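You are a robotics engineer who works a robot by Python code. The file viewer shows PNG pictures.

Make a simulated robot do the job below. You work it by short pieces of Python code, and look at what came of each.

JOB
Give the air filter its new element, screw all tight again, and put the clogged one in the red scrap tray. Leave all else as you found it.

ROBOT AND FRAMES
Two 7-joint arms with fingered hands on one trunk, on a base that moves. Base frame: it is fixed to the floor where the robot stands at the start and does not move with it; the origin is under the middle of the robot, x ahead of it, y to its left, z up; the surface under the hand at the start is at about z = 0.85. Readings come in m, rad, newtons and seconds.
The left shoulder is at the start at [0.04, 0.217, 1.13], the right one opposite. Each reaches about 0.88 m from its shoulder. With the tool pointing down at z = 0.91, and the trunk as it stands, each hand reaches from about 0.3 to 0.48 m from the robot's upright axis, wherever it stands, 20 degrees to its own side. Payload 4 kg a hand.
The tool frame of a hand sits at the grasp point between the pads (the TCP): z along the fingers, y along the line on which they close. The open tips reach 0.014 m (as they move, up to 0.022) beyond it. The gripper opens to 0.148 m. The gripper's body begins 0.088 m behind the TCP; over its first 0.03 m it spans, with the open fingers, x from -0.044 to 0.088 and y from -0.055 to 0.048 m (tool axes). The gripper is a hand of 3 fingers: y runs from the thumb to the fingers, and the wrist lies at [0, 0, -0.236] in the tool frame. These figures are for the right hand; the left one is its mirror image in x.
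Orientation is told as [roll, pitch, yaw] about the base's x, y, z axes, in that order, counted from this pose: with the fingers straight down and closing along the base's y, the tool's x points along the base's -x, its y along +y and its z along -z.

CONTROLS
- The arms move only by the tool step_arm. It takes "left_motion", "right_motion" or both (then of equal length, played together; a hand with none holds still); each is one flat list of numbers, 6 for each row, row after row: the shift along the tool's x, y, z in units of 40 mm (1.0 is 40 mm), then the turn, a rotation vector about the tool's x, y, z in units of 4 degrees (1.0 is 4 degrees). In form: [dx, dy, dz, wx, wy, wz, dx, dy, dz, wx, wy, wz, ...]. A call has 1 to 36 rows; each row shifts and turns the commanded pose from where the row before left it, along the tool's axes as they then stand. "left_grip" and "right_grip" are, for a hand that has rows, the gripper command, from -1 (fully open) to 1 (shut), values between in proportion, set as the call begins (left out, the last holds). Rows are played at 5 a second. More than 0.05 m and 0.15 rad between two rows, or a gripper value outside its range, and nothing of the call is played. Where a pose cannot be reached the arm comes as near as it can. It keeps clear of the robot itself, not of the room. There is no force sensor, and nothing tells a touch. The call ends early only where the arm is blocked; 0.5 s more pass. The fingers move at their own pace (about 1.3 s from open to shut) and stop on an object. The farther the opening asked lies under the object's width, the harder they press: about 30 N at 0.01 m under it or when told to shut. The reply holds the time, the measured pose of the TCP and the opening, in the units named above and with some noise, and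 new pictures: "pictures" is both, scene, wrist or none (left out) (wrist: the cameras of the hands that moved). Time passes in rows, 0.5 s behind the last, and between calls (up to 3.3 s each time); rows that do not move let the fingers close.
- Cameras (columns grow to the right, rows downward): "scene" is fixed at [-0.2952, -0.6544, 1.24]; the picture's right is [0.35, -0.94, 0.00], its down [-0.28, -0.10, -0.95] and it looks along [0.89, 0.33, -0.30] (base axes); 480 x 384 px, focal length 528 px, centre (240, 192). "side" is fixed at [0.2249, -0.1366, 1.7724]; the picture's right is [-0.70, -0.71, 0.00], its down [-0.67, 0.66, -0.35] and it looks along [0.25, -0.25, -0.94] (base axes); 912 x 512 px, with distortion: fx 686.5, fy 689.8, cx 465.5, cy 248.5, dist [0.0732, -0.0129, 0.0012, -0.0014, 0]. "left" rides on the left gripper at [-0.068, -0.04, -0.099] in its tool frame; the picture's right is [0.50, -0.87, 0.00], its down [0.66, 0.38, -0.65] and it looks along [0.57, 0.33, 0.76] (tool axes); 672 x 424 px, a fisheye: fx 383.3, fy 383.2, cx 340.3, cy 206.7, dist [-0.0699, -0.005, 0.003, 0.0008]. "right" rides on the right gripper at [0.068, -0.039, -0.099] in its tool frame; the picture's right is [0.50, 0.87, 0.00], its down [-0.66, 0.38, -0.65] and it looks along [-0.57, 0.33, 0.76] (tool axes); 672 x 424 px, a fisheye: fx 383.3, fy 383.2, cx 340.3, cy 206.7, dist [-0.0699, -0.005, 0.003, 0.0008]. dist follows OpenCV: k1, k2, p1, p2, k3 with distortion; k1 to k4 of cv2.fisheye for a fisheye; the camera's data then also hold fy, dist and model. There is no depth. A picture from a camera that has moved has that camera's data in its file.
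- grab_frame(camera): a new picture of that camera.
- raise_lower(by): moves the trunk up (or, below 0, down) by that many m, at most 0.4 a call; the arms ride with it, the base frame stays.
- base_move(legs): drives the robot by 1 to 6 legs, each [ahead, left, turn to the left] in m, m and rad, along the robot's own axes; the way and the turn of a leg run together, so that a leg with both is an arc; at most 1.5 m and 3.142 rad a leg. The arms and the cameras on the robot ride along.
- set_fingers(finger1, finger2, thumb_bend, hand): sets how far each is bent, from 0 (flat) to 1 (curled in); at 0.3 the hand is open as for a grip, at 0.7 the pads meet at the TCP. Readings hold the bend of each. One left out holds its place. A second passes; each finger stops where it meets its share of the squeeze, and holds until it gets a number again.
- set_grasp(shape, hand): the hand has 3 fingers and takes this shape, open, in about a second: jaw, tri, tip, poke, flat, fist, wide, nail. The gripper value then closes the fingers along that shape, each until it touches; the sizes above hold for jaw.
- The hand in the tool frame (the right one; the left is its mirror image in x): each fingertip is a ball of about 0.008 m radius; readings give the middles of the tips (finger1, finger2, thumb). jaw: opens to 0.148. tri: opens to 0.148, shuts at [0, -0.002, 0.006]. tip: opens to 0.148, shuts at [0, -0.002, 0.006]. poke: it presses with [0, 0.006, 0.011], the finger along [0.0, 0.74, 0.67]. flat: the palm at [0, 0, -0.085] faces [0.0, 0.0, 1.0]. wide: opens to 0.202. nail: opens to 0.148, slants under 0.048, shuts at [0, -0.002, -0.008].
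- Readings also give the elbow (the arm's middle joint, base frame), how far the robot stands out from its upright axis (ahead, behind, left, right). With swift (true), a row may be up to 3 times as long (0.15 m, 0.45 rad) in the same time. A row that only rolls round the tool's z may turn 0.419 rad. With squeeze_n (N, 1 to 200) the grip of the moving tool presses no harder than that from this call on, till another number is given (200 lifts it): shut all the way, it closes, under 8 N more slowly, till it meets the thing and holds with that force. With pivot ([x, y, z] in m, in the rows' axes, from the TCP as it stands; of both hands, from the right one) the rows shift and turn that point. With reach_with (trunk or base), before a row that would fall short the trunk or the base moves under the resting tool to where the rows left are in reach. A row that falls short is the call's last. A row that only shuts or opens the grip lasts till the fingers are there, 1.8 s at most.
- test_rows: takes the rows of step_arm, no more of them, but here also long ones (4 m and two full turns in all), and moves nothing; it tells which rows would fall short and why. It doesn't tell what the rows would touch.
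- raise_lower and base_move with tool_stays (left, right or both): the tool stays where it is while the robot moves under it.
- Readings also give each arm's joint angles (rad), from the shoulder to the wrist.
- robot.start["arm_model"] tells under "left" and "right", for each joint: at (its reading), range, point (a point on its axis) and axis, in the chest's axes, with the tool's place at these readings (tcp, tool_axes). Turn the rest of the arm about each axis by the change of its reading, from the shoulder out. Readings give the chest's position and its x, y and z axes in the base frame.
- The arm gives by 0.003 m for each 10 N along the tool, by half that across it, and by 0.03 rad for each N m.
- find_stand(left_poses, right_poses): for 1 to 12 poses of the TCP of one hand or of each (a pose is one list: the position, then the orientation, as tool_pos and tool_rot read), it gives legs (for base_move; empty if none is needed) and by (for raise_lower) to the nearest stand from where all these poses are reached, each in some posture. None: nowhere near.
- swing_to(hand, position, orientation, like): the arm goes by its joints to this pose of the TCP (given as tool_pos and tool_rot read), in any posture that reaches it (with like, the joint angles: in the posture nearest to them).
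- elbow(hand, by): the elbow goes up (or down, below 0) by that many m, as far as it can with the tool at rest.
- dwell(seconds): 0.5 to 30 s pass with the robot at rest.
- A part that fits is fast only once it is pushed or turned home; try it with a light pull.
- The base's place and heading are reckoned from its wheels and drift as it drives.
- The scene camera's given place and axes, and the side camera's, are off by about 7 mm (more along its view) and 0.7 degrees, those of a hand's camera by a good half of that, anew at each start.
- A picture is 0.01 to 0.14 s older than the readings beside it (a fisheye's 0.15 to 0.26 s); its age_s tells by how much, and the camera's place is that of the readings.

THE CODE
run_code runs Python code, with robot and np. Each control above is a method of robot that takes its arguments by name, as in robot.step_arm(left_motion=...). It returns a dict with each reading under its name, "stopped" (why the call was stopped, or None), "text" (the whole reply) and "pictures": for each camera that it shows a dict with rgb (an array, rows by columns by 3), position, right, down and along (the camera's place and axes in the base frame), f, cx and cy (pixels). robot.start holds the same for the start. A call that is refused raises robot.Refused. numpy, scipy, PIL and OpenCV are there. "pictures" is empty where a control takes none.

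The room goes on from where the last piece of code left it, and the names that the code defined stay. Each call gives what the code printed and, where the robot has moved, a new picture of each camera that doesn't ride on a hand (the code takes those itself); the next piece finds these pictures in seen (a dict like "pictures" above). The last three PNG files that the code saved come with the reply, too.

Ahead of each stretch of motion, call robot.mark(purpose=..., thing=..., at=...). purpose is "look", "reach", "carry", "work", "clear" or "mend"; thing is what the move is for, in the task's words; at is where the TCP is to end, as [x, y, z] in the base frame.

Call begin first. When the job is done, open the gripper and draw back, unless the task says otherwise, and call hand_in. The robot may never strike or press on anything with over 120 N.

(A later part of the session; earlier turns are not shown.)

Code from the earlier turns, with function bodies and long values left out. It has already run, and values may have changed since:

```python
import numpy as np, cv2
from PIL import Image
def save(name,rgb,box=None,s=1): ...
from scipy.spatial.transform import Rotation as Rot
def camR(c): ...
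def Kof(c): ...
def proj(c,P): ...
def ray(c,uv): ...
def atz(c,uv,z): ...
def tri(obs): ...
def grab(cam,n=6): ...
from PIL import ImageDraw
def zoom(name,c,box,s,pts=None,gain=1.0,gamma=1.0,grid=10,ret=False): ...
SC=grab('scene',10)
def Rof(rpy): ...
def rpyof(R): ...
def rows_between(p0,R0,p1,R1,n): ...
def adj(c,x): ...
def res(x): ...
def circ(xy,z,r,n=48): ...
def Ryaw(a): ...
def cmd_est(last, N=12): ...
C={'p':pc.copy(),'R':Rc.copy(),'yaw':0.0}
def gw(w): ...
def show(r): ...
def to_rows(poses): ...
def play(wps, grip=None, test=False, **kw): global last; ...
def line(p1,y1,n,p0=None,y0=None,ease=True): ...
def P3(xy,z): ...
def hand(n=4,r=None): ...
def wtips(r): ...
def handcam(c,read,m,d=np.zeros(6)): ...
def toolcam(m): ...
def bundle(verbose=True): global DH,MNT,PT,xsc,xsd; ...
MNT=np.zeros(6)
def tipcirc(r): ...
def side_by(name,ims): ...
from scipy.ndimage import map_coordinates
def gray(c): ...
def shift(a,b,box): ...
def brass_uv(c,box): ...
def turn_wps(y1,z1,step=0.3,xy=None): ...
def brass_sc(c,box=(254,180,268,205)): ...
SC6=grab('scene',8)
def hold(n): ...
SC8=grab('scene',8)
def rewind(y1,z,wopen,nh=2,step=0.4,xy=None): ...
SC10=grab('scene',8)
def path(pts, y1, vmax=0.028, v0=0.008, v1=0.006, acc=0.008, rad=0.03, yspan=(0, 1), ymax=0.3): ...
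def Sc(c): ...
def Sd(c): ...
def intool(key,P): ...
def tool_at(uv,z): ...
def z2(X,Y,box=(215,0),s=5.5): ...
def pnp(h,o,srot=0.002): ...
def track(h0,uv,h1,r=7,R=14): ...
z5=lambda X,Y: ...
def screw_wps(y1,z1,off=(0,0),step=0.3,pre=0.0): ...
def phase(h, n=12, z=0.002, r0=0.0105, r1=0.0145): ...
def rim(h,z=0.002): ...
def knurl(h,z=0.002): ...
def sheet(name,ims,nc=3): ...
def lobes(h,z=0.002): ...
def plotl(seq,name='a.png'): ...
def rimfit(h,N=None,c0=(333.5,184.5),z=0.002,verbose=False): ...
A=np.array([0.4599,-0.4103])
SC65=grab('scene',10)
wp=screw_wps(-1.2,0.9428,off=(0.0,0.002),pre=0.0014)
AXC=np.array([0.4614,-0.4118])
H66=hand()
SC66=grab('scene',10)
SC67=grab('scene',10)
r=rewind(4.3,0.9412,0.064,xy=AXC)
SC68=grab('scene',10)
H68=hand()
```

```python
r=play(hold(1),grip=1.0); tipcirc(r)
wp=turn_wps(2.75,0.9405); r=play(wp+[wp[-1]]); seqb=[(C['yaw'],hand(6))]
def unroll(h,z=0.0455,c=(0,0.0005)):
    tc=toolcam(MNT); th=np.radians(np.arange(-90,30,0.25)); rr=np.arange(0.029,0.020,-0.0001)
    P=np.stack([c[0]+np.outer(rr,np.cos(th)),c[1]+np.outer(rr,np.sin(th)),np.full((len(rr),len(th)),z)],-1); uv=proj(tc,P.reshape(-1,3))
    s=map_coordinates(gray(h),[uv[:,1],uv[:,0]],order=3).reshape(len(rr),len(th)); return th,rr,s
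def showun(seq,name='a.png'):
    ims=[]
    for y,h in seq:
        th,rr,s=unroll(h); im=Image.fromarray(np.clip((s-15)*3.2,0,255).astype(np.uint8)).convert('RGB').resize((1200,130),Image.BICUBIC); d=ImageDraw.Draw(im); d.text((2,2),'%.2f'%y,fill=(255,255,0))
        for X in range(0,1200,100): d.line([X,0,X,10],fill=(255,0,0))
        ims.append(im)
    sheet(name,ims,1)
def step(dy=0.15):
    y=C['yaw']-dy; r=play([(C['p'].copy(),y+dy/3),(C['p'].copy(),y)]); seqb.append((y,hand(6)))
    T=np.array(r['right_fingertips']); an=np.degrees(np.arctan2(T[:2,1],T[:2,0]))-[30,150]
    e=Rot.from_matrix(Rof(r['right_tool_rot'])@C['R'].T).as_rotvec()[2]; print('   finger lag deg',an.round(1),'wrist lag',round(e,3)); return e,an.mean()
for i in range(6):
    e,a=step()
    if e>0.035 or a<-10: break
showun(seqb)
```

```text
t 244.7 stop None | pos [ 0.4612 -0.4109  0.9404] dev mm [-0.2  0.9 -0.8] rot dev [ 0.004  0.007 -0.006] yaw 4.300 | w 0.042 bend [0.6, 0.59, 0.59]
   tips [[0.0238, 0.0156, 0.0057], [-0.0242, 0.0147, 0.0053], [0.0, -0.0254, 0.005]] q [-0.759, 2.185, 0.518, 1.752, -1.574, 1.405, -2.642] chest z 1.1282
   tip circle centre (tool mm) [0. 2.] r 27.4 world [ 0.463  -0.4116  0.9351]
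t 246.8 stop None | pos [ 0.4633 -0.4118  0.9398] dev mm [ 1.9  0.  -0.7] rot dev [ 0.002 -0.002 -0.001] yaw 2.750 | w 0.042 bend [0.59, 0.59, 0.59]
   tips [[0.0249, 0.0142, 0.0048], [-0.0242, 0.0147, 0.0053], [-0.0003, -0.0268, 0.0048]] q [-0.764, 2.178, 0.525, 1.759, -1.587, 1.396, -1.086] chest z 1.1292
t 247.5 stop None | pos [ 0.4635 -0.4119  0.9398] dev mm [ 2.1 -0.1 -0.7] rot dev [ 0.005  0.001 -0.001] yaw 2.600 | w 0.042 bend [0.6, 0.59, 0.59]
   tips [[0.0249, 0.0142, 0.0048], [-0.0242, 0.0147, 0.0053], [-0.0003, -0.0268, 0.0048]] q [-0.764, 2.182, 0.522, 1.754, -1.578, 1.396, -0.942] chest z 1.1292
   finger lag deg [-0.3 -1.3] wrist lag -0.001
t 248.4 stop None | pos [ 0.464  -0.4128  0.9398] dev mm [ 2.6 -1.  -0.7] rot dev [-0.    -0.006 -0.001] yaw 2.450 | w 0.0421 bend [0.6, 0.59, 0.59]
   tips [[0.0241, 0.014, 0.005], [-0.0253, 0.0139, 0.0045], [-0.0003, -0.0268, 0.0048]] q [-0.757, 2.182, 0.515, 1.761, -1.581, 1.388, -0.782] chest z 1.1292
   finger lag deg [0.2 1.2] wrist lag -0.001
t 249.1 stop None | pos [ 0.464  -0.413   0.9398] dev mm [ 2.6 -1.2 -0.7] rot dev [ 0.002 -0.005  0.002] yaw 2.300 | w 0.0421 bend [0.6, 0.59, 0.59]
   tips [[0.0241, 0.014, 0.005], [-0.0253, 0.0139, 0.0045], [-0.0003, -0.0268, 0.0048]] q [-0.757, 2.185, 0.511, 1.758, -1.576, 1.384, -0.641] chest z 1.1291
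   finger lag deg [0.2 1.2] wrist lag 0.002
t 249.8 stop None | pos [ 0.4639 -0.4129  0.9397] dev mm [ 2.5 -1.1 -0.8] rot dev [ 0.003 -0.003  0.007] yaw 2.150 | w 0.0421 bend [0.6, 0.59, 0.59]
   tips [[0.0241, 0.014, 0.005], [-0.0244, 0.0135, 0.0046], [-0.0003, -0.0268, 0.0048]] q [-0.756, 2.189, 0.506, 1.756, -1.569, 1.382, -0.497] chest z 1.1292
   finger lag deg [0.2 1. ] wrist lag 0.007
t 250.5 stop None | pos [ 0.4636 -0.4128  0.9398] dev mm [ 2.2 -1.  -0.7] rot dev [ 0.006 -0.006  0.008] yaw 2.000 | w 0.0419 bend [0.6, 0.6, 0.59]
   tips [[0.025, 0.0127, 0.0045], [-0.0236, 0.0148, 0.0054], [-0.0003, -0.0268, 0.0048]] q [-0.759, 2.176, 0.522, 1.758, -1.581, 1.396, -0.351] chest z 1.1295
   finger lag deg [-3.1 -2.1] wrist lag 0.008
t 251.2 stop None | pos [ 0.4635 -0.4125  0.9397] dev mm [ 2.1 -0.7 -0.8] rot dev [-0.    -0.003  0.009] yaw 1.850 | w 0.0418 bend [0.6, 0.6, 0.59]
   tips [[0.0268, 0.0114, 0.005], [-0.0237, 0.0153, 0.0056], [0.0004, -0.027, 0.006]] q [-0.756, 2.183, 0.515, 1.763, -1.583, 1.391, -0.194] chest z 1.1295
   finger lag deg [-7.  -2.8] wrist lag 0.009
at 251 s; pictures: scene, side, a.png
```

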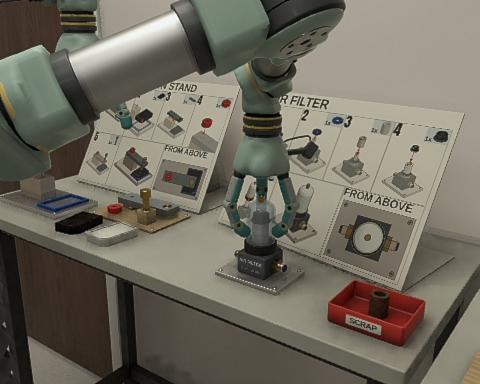

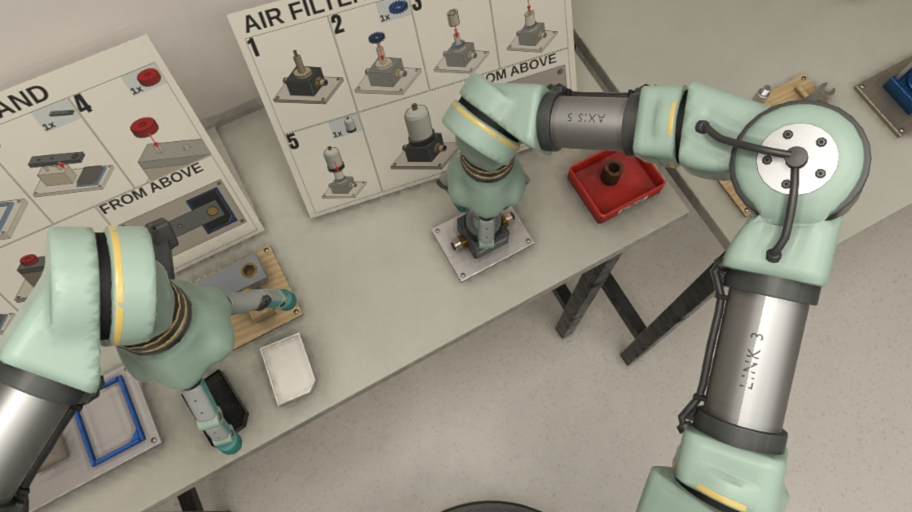

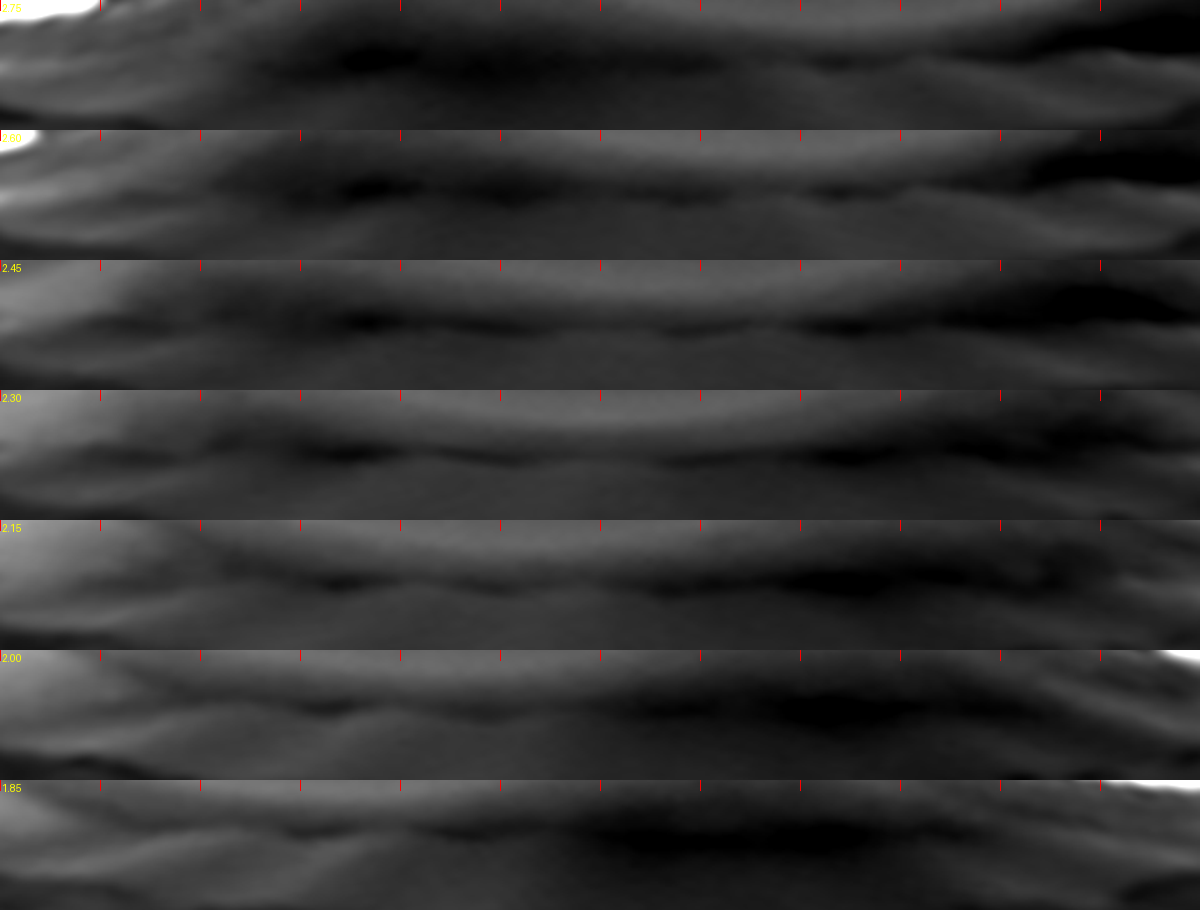

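```python
for i in range(3):
    e,a=step(0.13)
    if e>0.035 or a<-12: break
showun(seqb[-7:])
```

```text
t 252.2 stop None | pos [ 0.4637 -0.4108  0.9389] dev mm [ 2.3  1.  -1.6] rot dev [ 0.002 -0.005  0.02 ] yaw 1.720 | w 0.0413 bend [0.6, 0.6, 0.59]
   tips [[0.0262, 0.0106, 0.0051], [-0.0219, 0.0165, 0.0051], [0.0007, -0.027, 0.0054]] q [-0.754, 2.185, 0.511, 1.763, -1.578, 1.386, -0.073] chest z 1.1295
   finger lag deg [-8. -7.] wrist lag 0.02
t 253.4 stop None | pos [ 0.4641 -0.4109  0.9389] dev mm [ 2.7  0.9 -1.6] rot dev [ 0.    -0.005  0.033] yaw 1.590 | w 0.0414 bend [0.6, 0.6, 0.59]
   tips [[0.0268, 0.0086, 0.0046], [-0.0209, 0.0174, 0.0057], [0.0007, -0.027, 0.0054]] q [-0.754, 2.187, 0.508, 1.761, -1.574, 1.382, 0.044] chest z 1.1295
   finger lag deg [-12.2  -9.8] wrist lag 0.033
t 254.4 stop None | pos [ 0.4637 -0.4115  0.9396] dev mm [ 2.3  0.3 -0.9] rot dev [ 0.001 -0.004  0.042] yaw 1.460 | w 0.0418 bend [0.6, 0.6, 0.59]
   tips [[0.0268, 0.0086, 0.0046], [-0.0208, 0.0177, 0.0043], [0.0007, -0.027, 0.0054]] q [-0.759, 2.182, 0.522, 1.758, -1.581, 1.396, 0.157] chest z 1.1281
   finger lag deg [-12.2 -10.4] wrist lag 0.042
at 254 s; pictures: scene, side, a.png
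```

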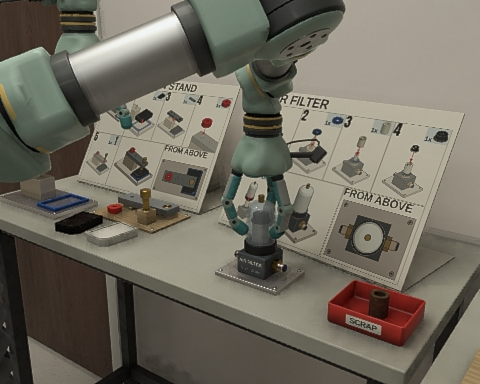

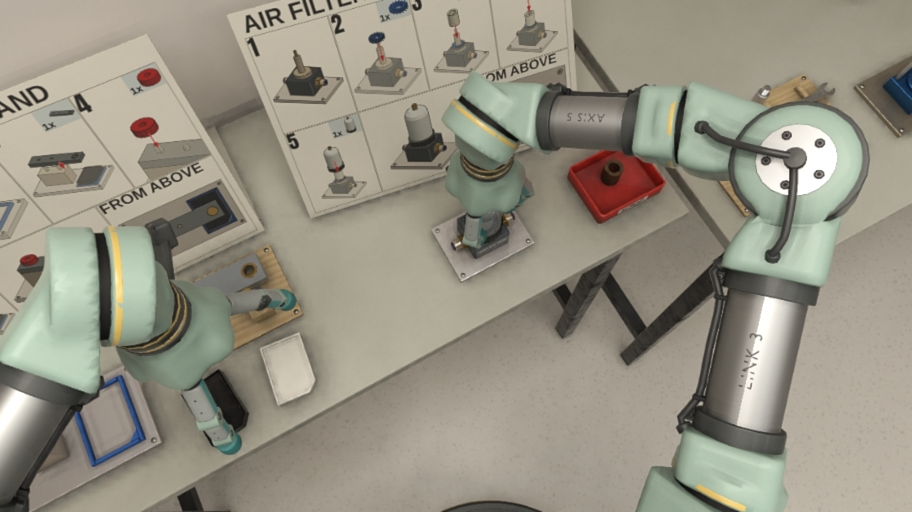

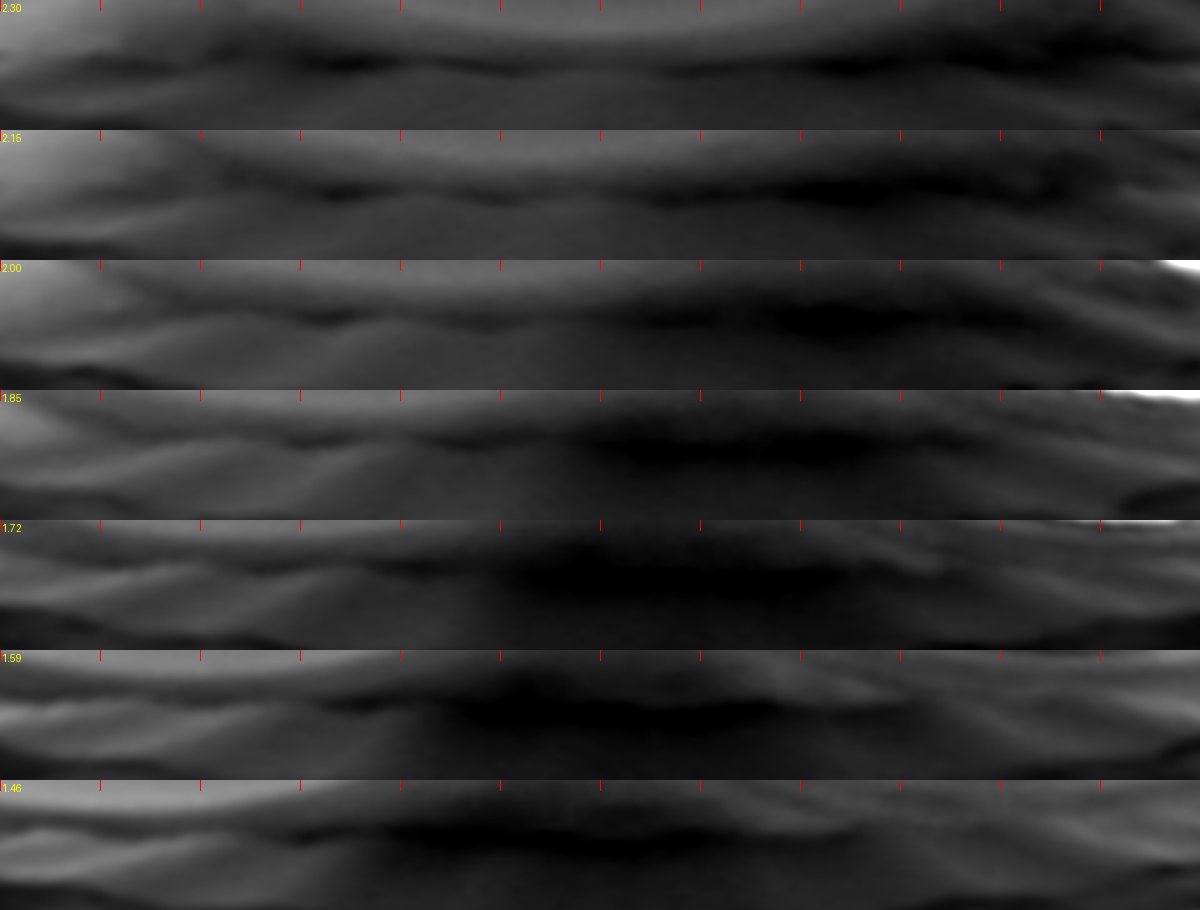

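```python
robot.mark(purpose='clear',thing='air filter bowl',at=[0.36,-0.42,1.11])
wp=path([P3(C['p'],1.04),(0.36,-0.42,1.11)],1.46,rad=[0.03],acc=0.007,v0=0.007,v1=0.005)
t=play(wp,test=True); print(t); assert 'every row' in t
k=next(i for i,(p,y) in enumerate(wp) if p[2]>1.005)+1
r=play(hold(3)+wp[:k],grip=gw(0.08))
r=play(wp[k:]+[wp[-1]]*2,grip=-1.0)
SCE=grab('scene',10); SDE=grab('side',8)
print(brass_sc(SC),brass_sc(SCE),'collar',shift(SC,SCE,(250,243,270,257)),'plate',shift(SC,SCE,(215,265,300,292)),'tray',shift(SC,SCE,(326,305,410,348)),'poster',shift(SC,SCE,(330,200,420,275)))
side_by('b.png',[zoom('',s,(232,180,292,265),11,gamma=.6,ret=True) for s in(SC,SCE)])
zoom('a.png',SCE,(160,170,440,360),4.5,gamma=.8,grid=20)
```

```text
every row is in reach
right fingertips at the last pose, as now bent (base frame): [[0.348, -0.446, 1.105], [0.345, -0.397, 1.105], [0.387, -0.423, 1.105]]
t 257.4 stop None | pos [ 0.4619 -0.4121  1.0147] dev mm [ 0.6 -0.3  1.1] rot dev [ 0.002 -0.004 -0.001] yaw 1.460 | w 0.0805 bend [0.48, 0.48, 0.48]
   tips [[0.0423, 0.0242, 0.0052], [-0.0405, 0.0243, 0.006], [0.0002, -0.0484, 0.0061]] q [-0.6, 2.234, 0.497, 1.695, -1.515, 1.564, 0.065] chest z 1.128
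t 259.4 stop None | pos [ 0.3604 -0.42    1.1103] dev mm [0.4 0.  0.3] rot dev [ 0.004 -0.004 -0.001] yaw 1.460 | w 0.1475 bend [0.3, 0.3, 0.3]
   tips [[0.0711, 0.0412, 0.0059], [-0.0714, 0.0407, 0.0058], [-0.0002, -0.0825, 0.0062]] q [-0.131, 2.145, 0.361, 1.881, -1.585, 1.902, -0.044] chest z 1.1298
[260.79 197.66] [260.81 197.68] collar [0.13 0.05] plate [ 0. -0.] tray [-0.01  0.  ] poster [-0.  0.]
at 259 s; pictures: scene, side, b.png, a.png
```

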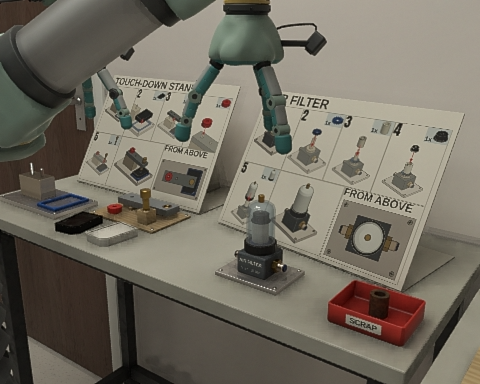

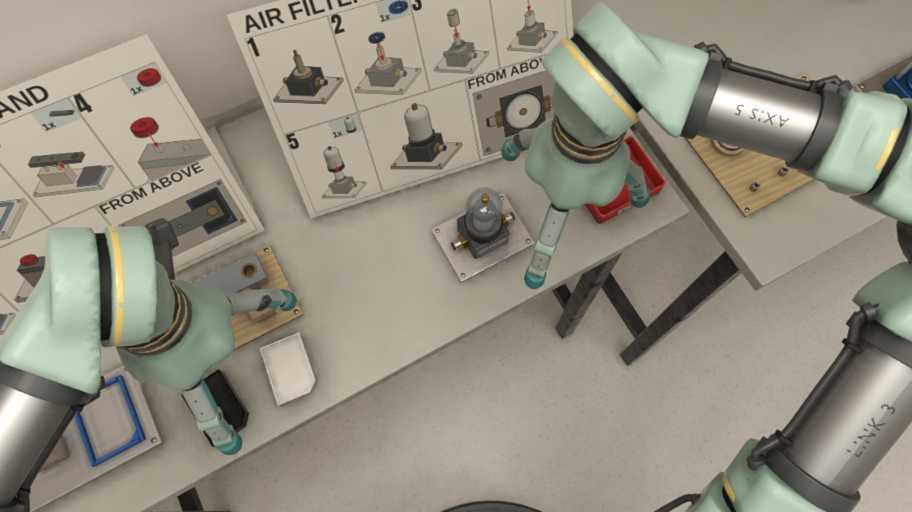

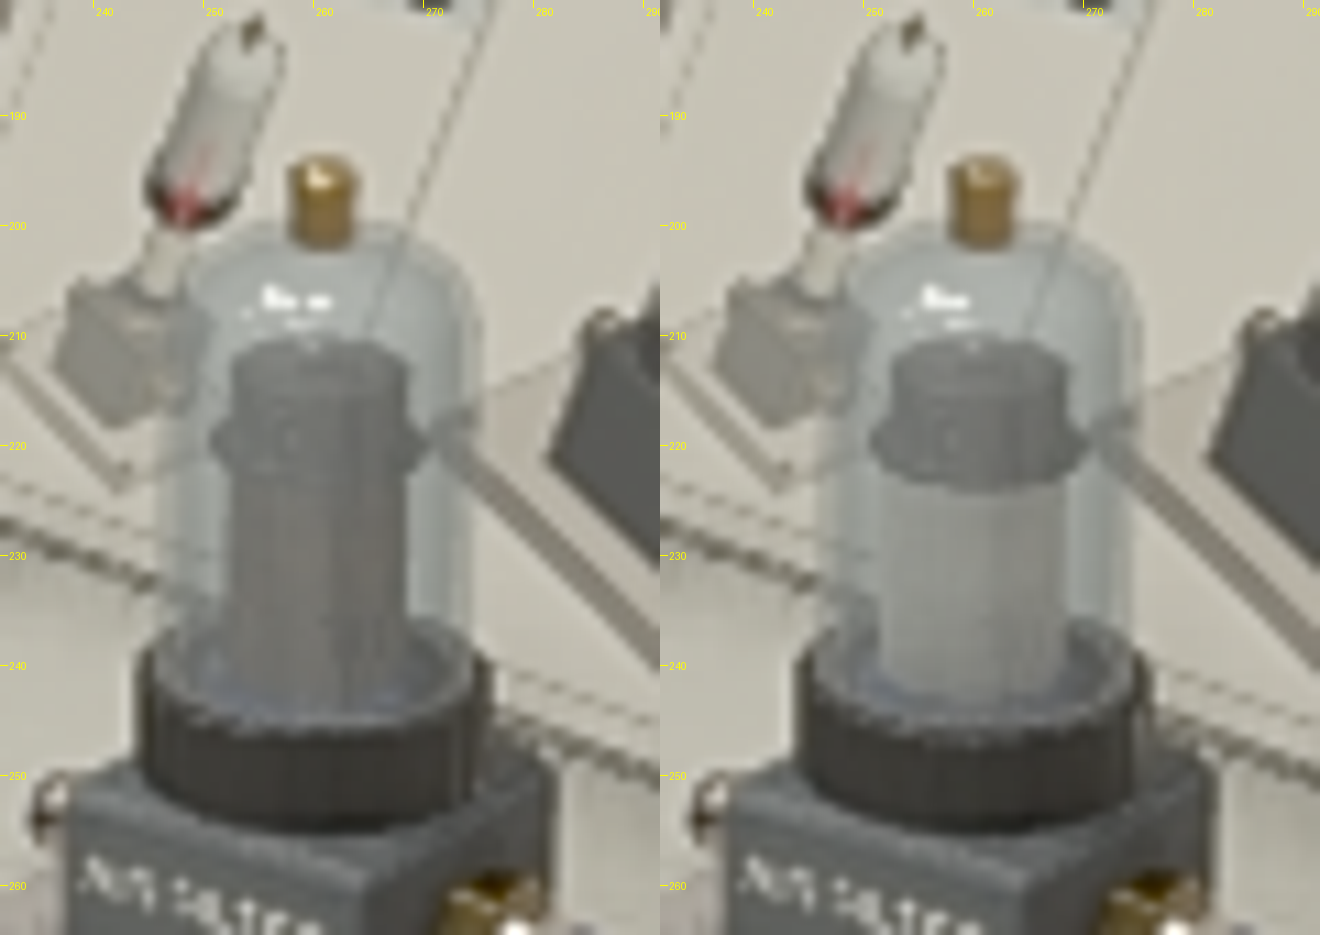

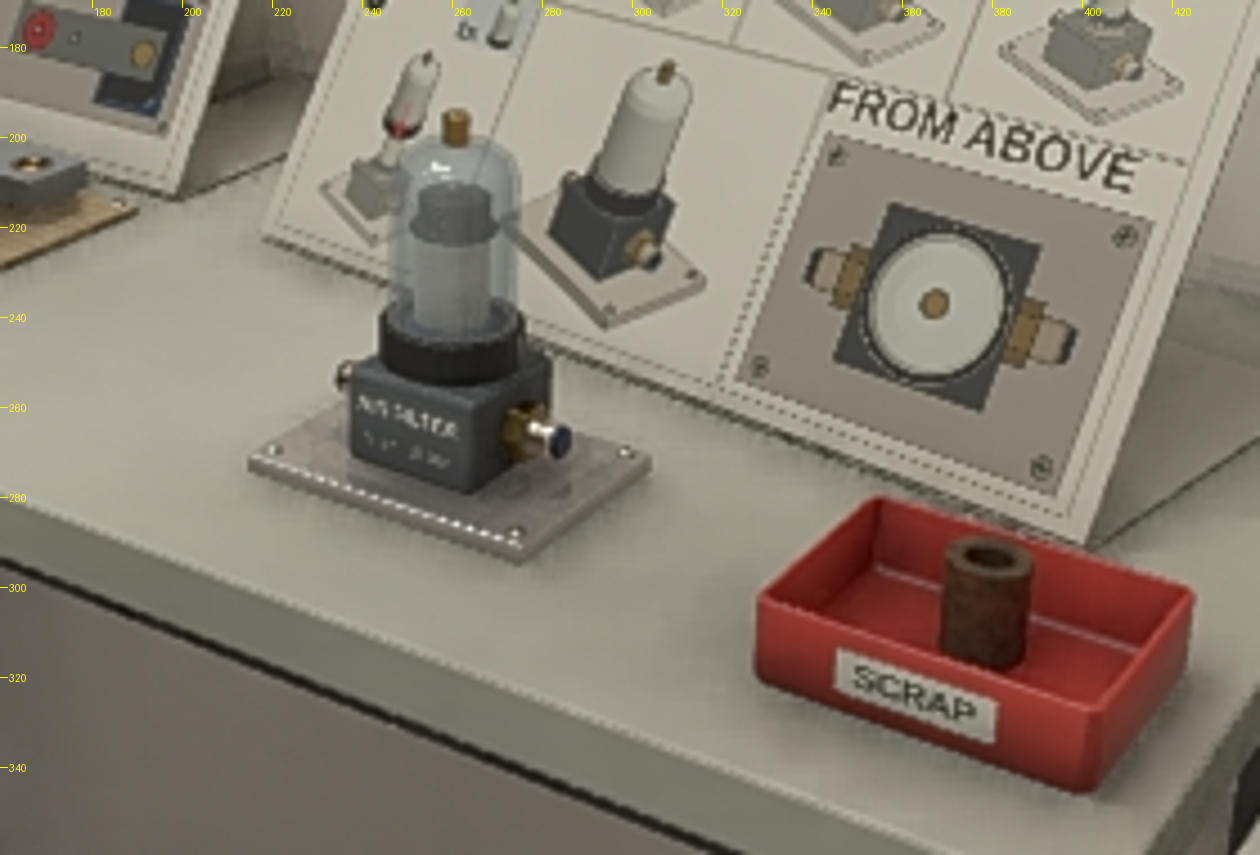

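Request:
hand_in()

```text
Handed in.
```

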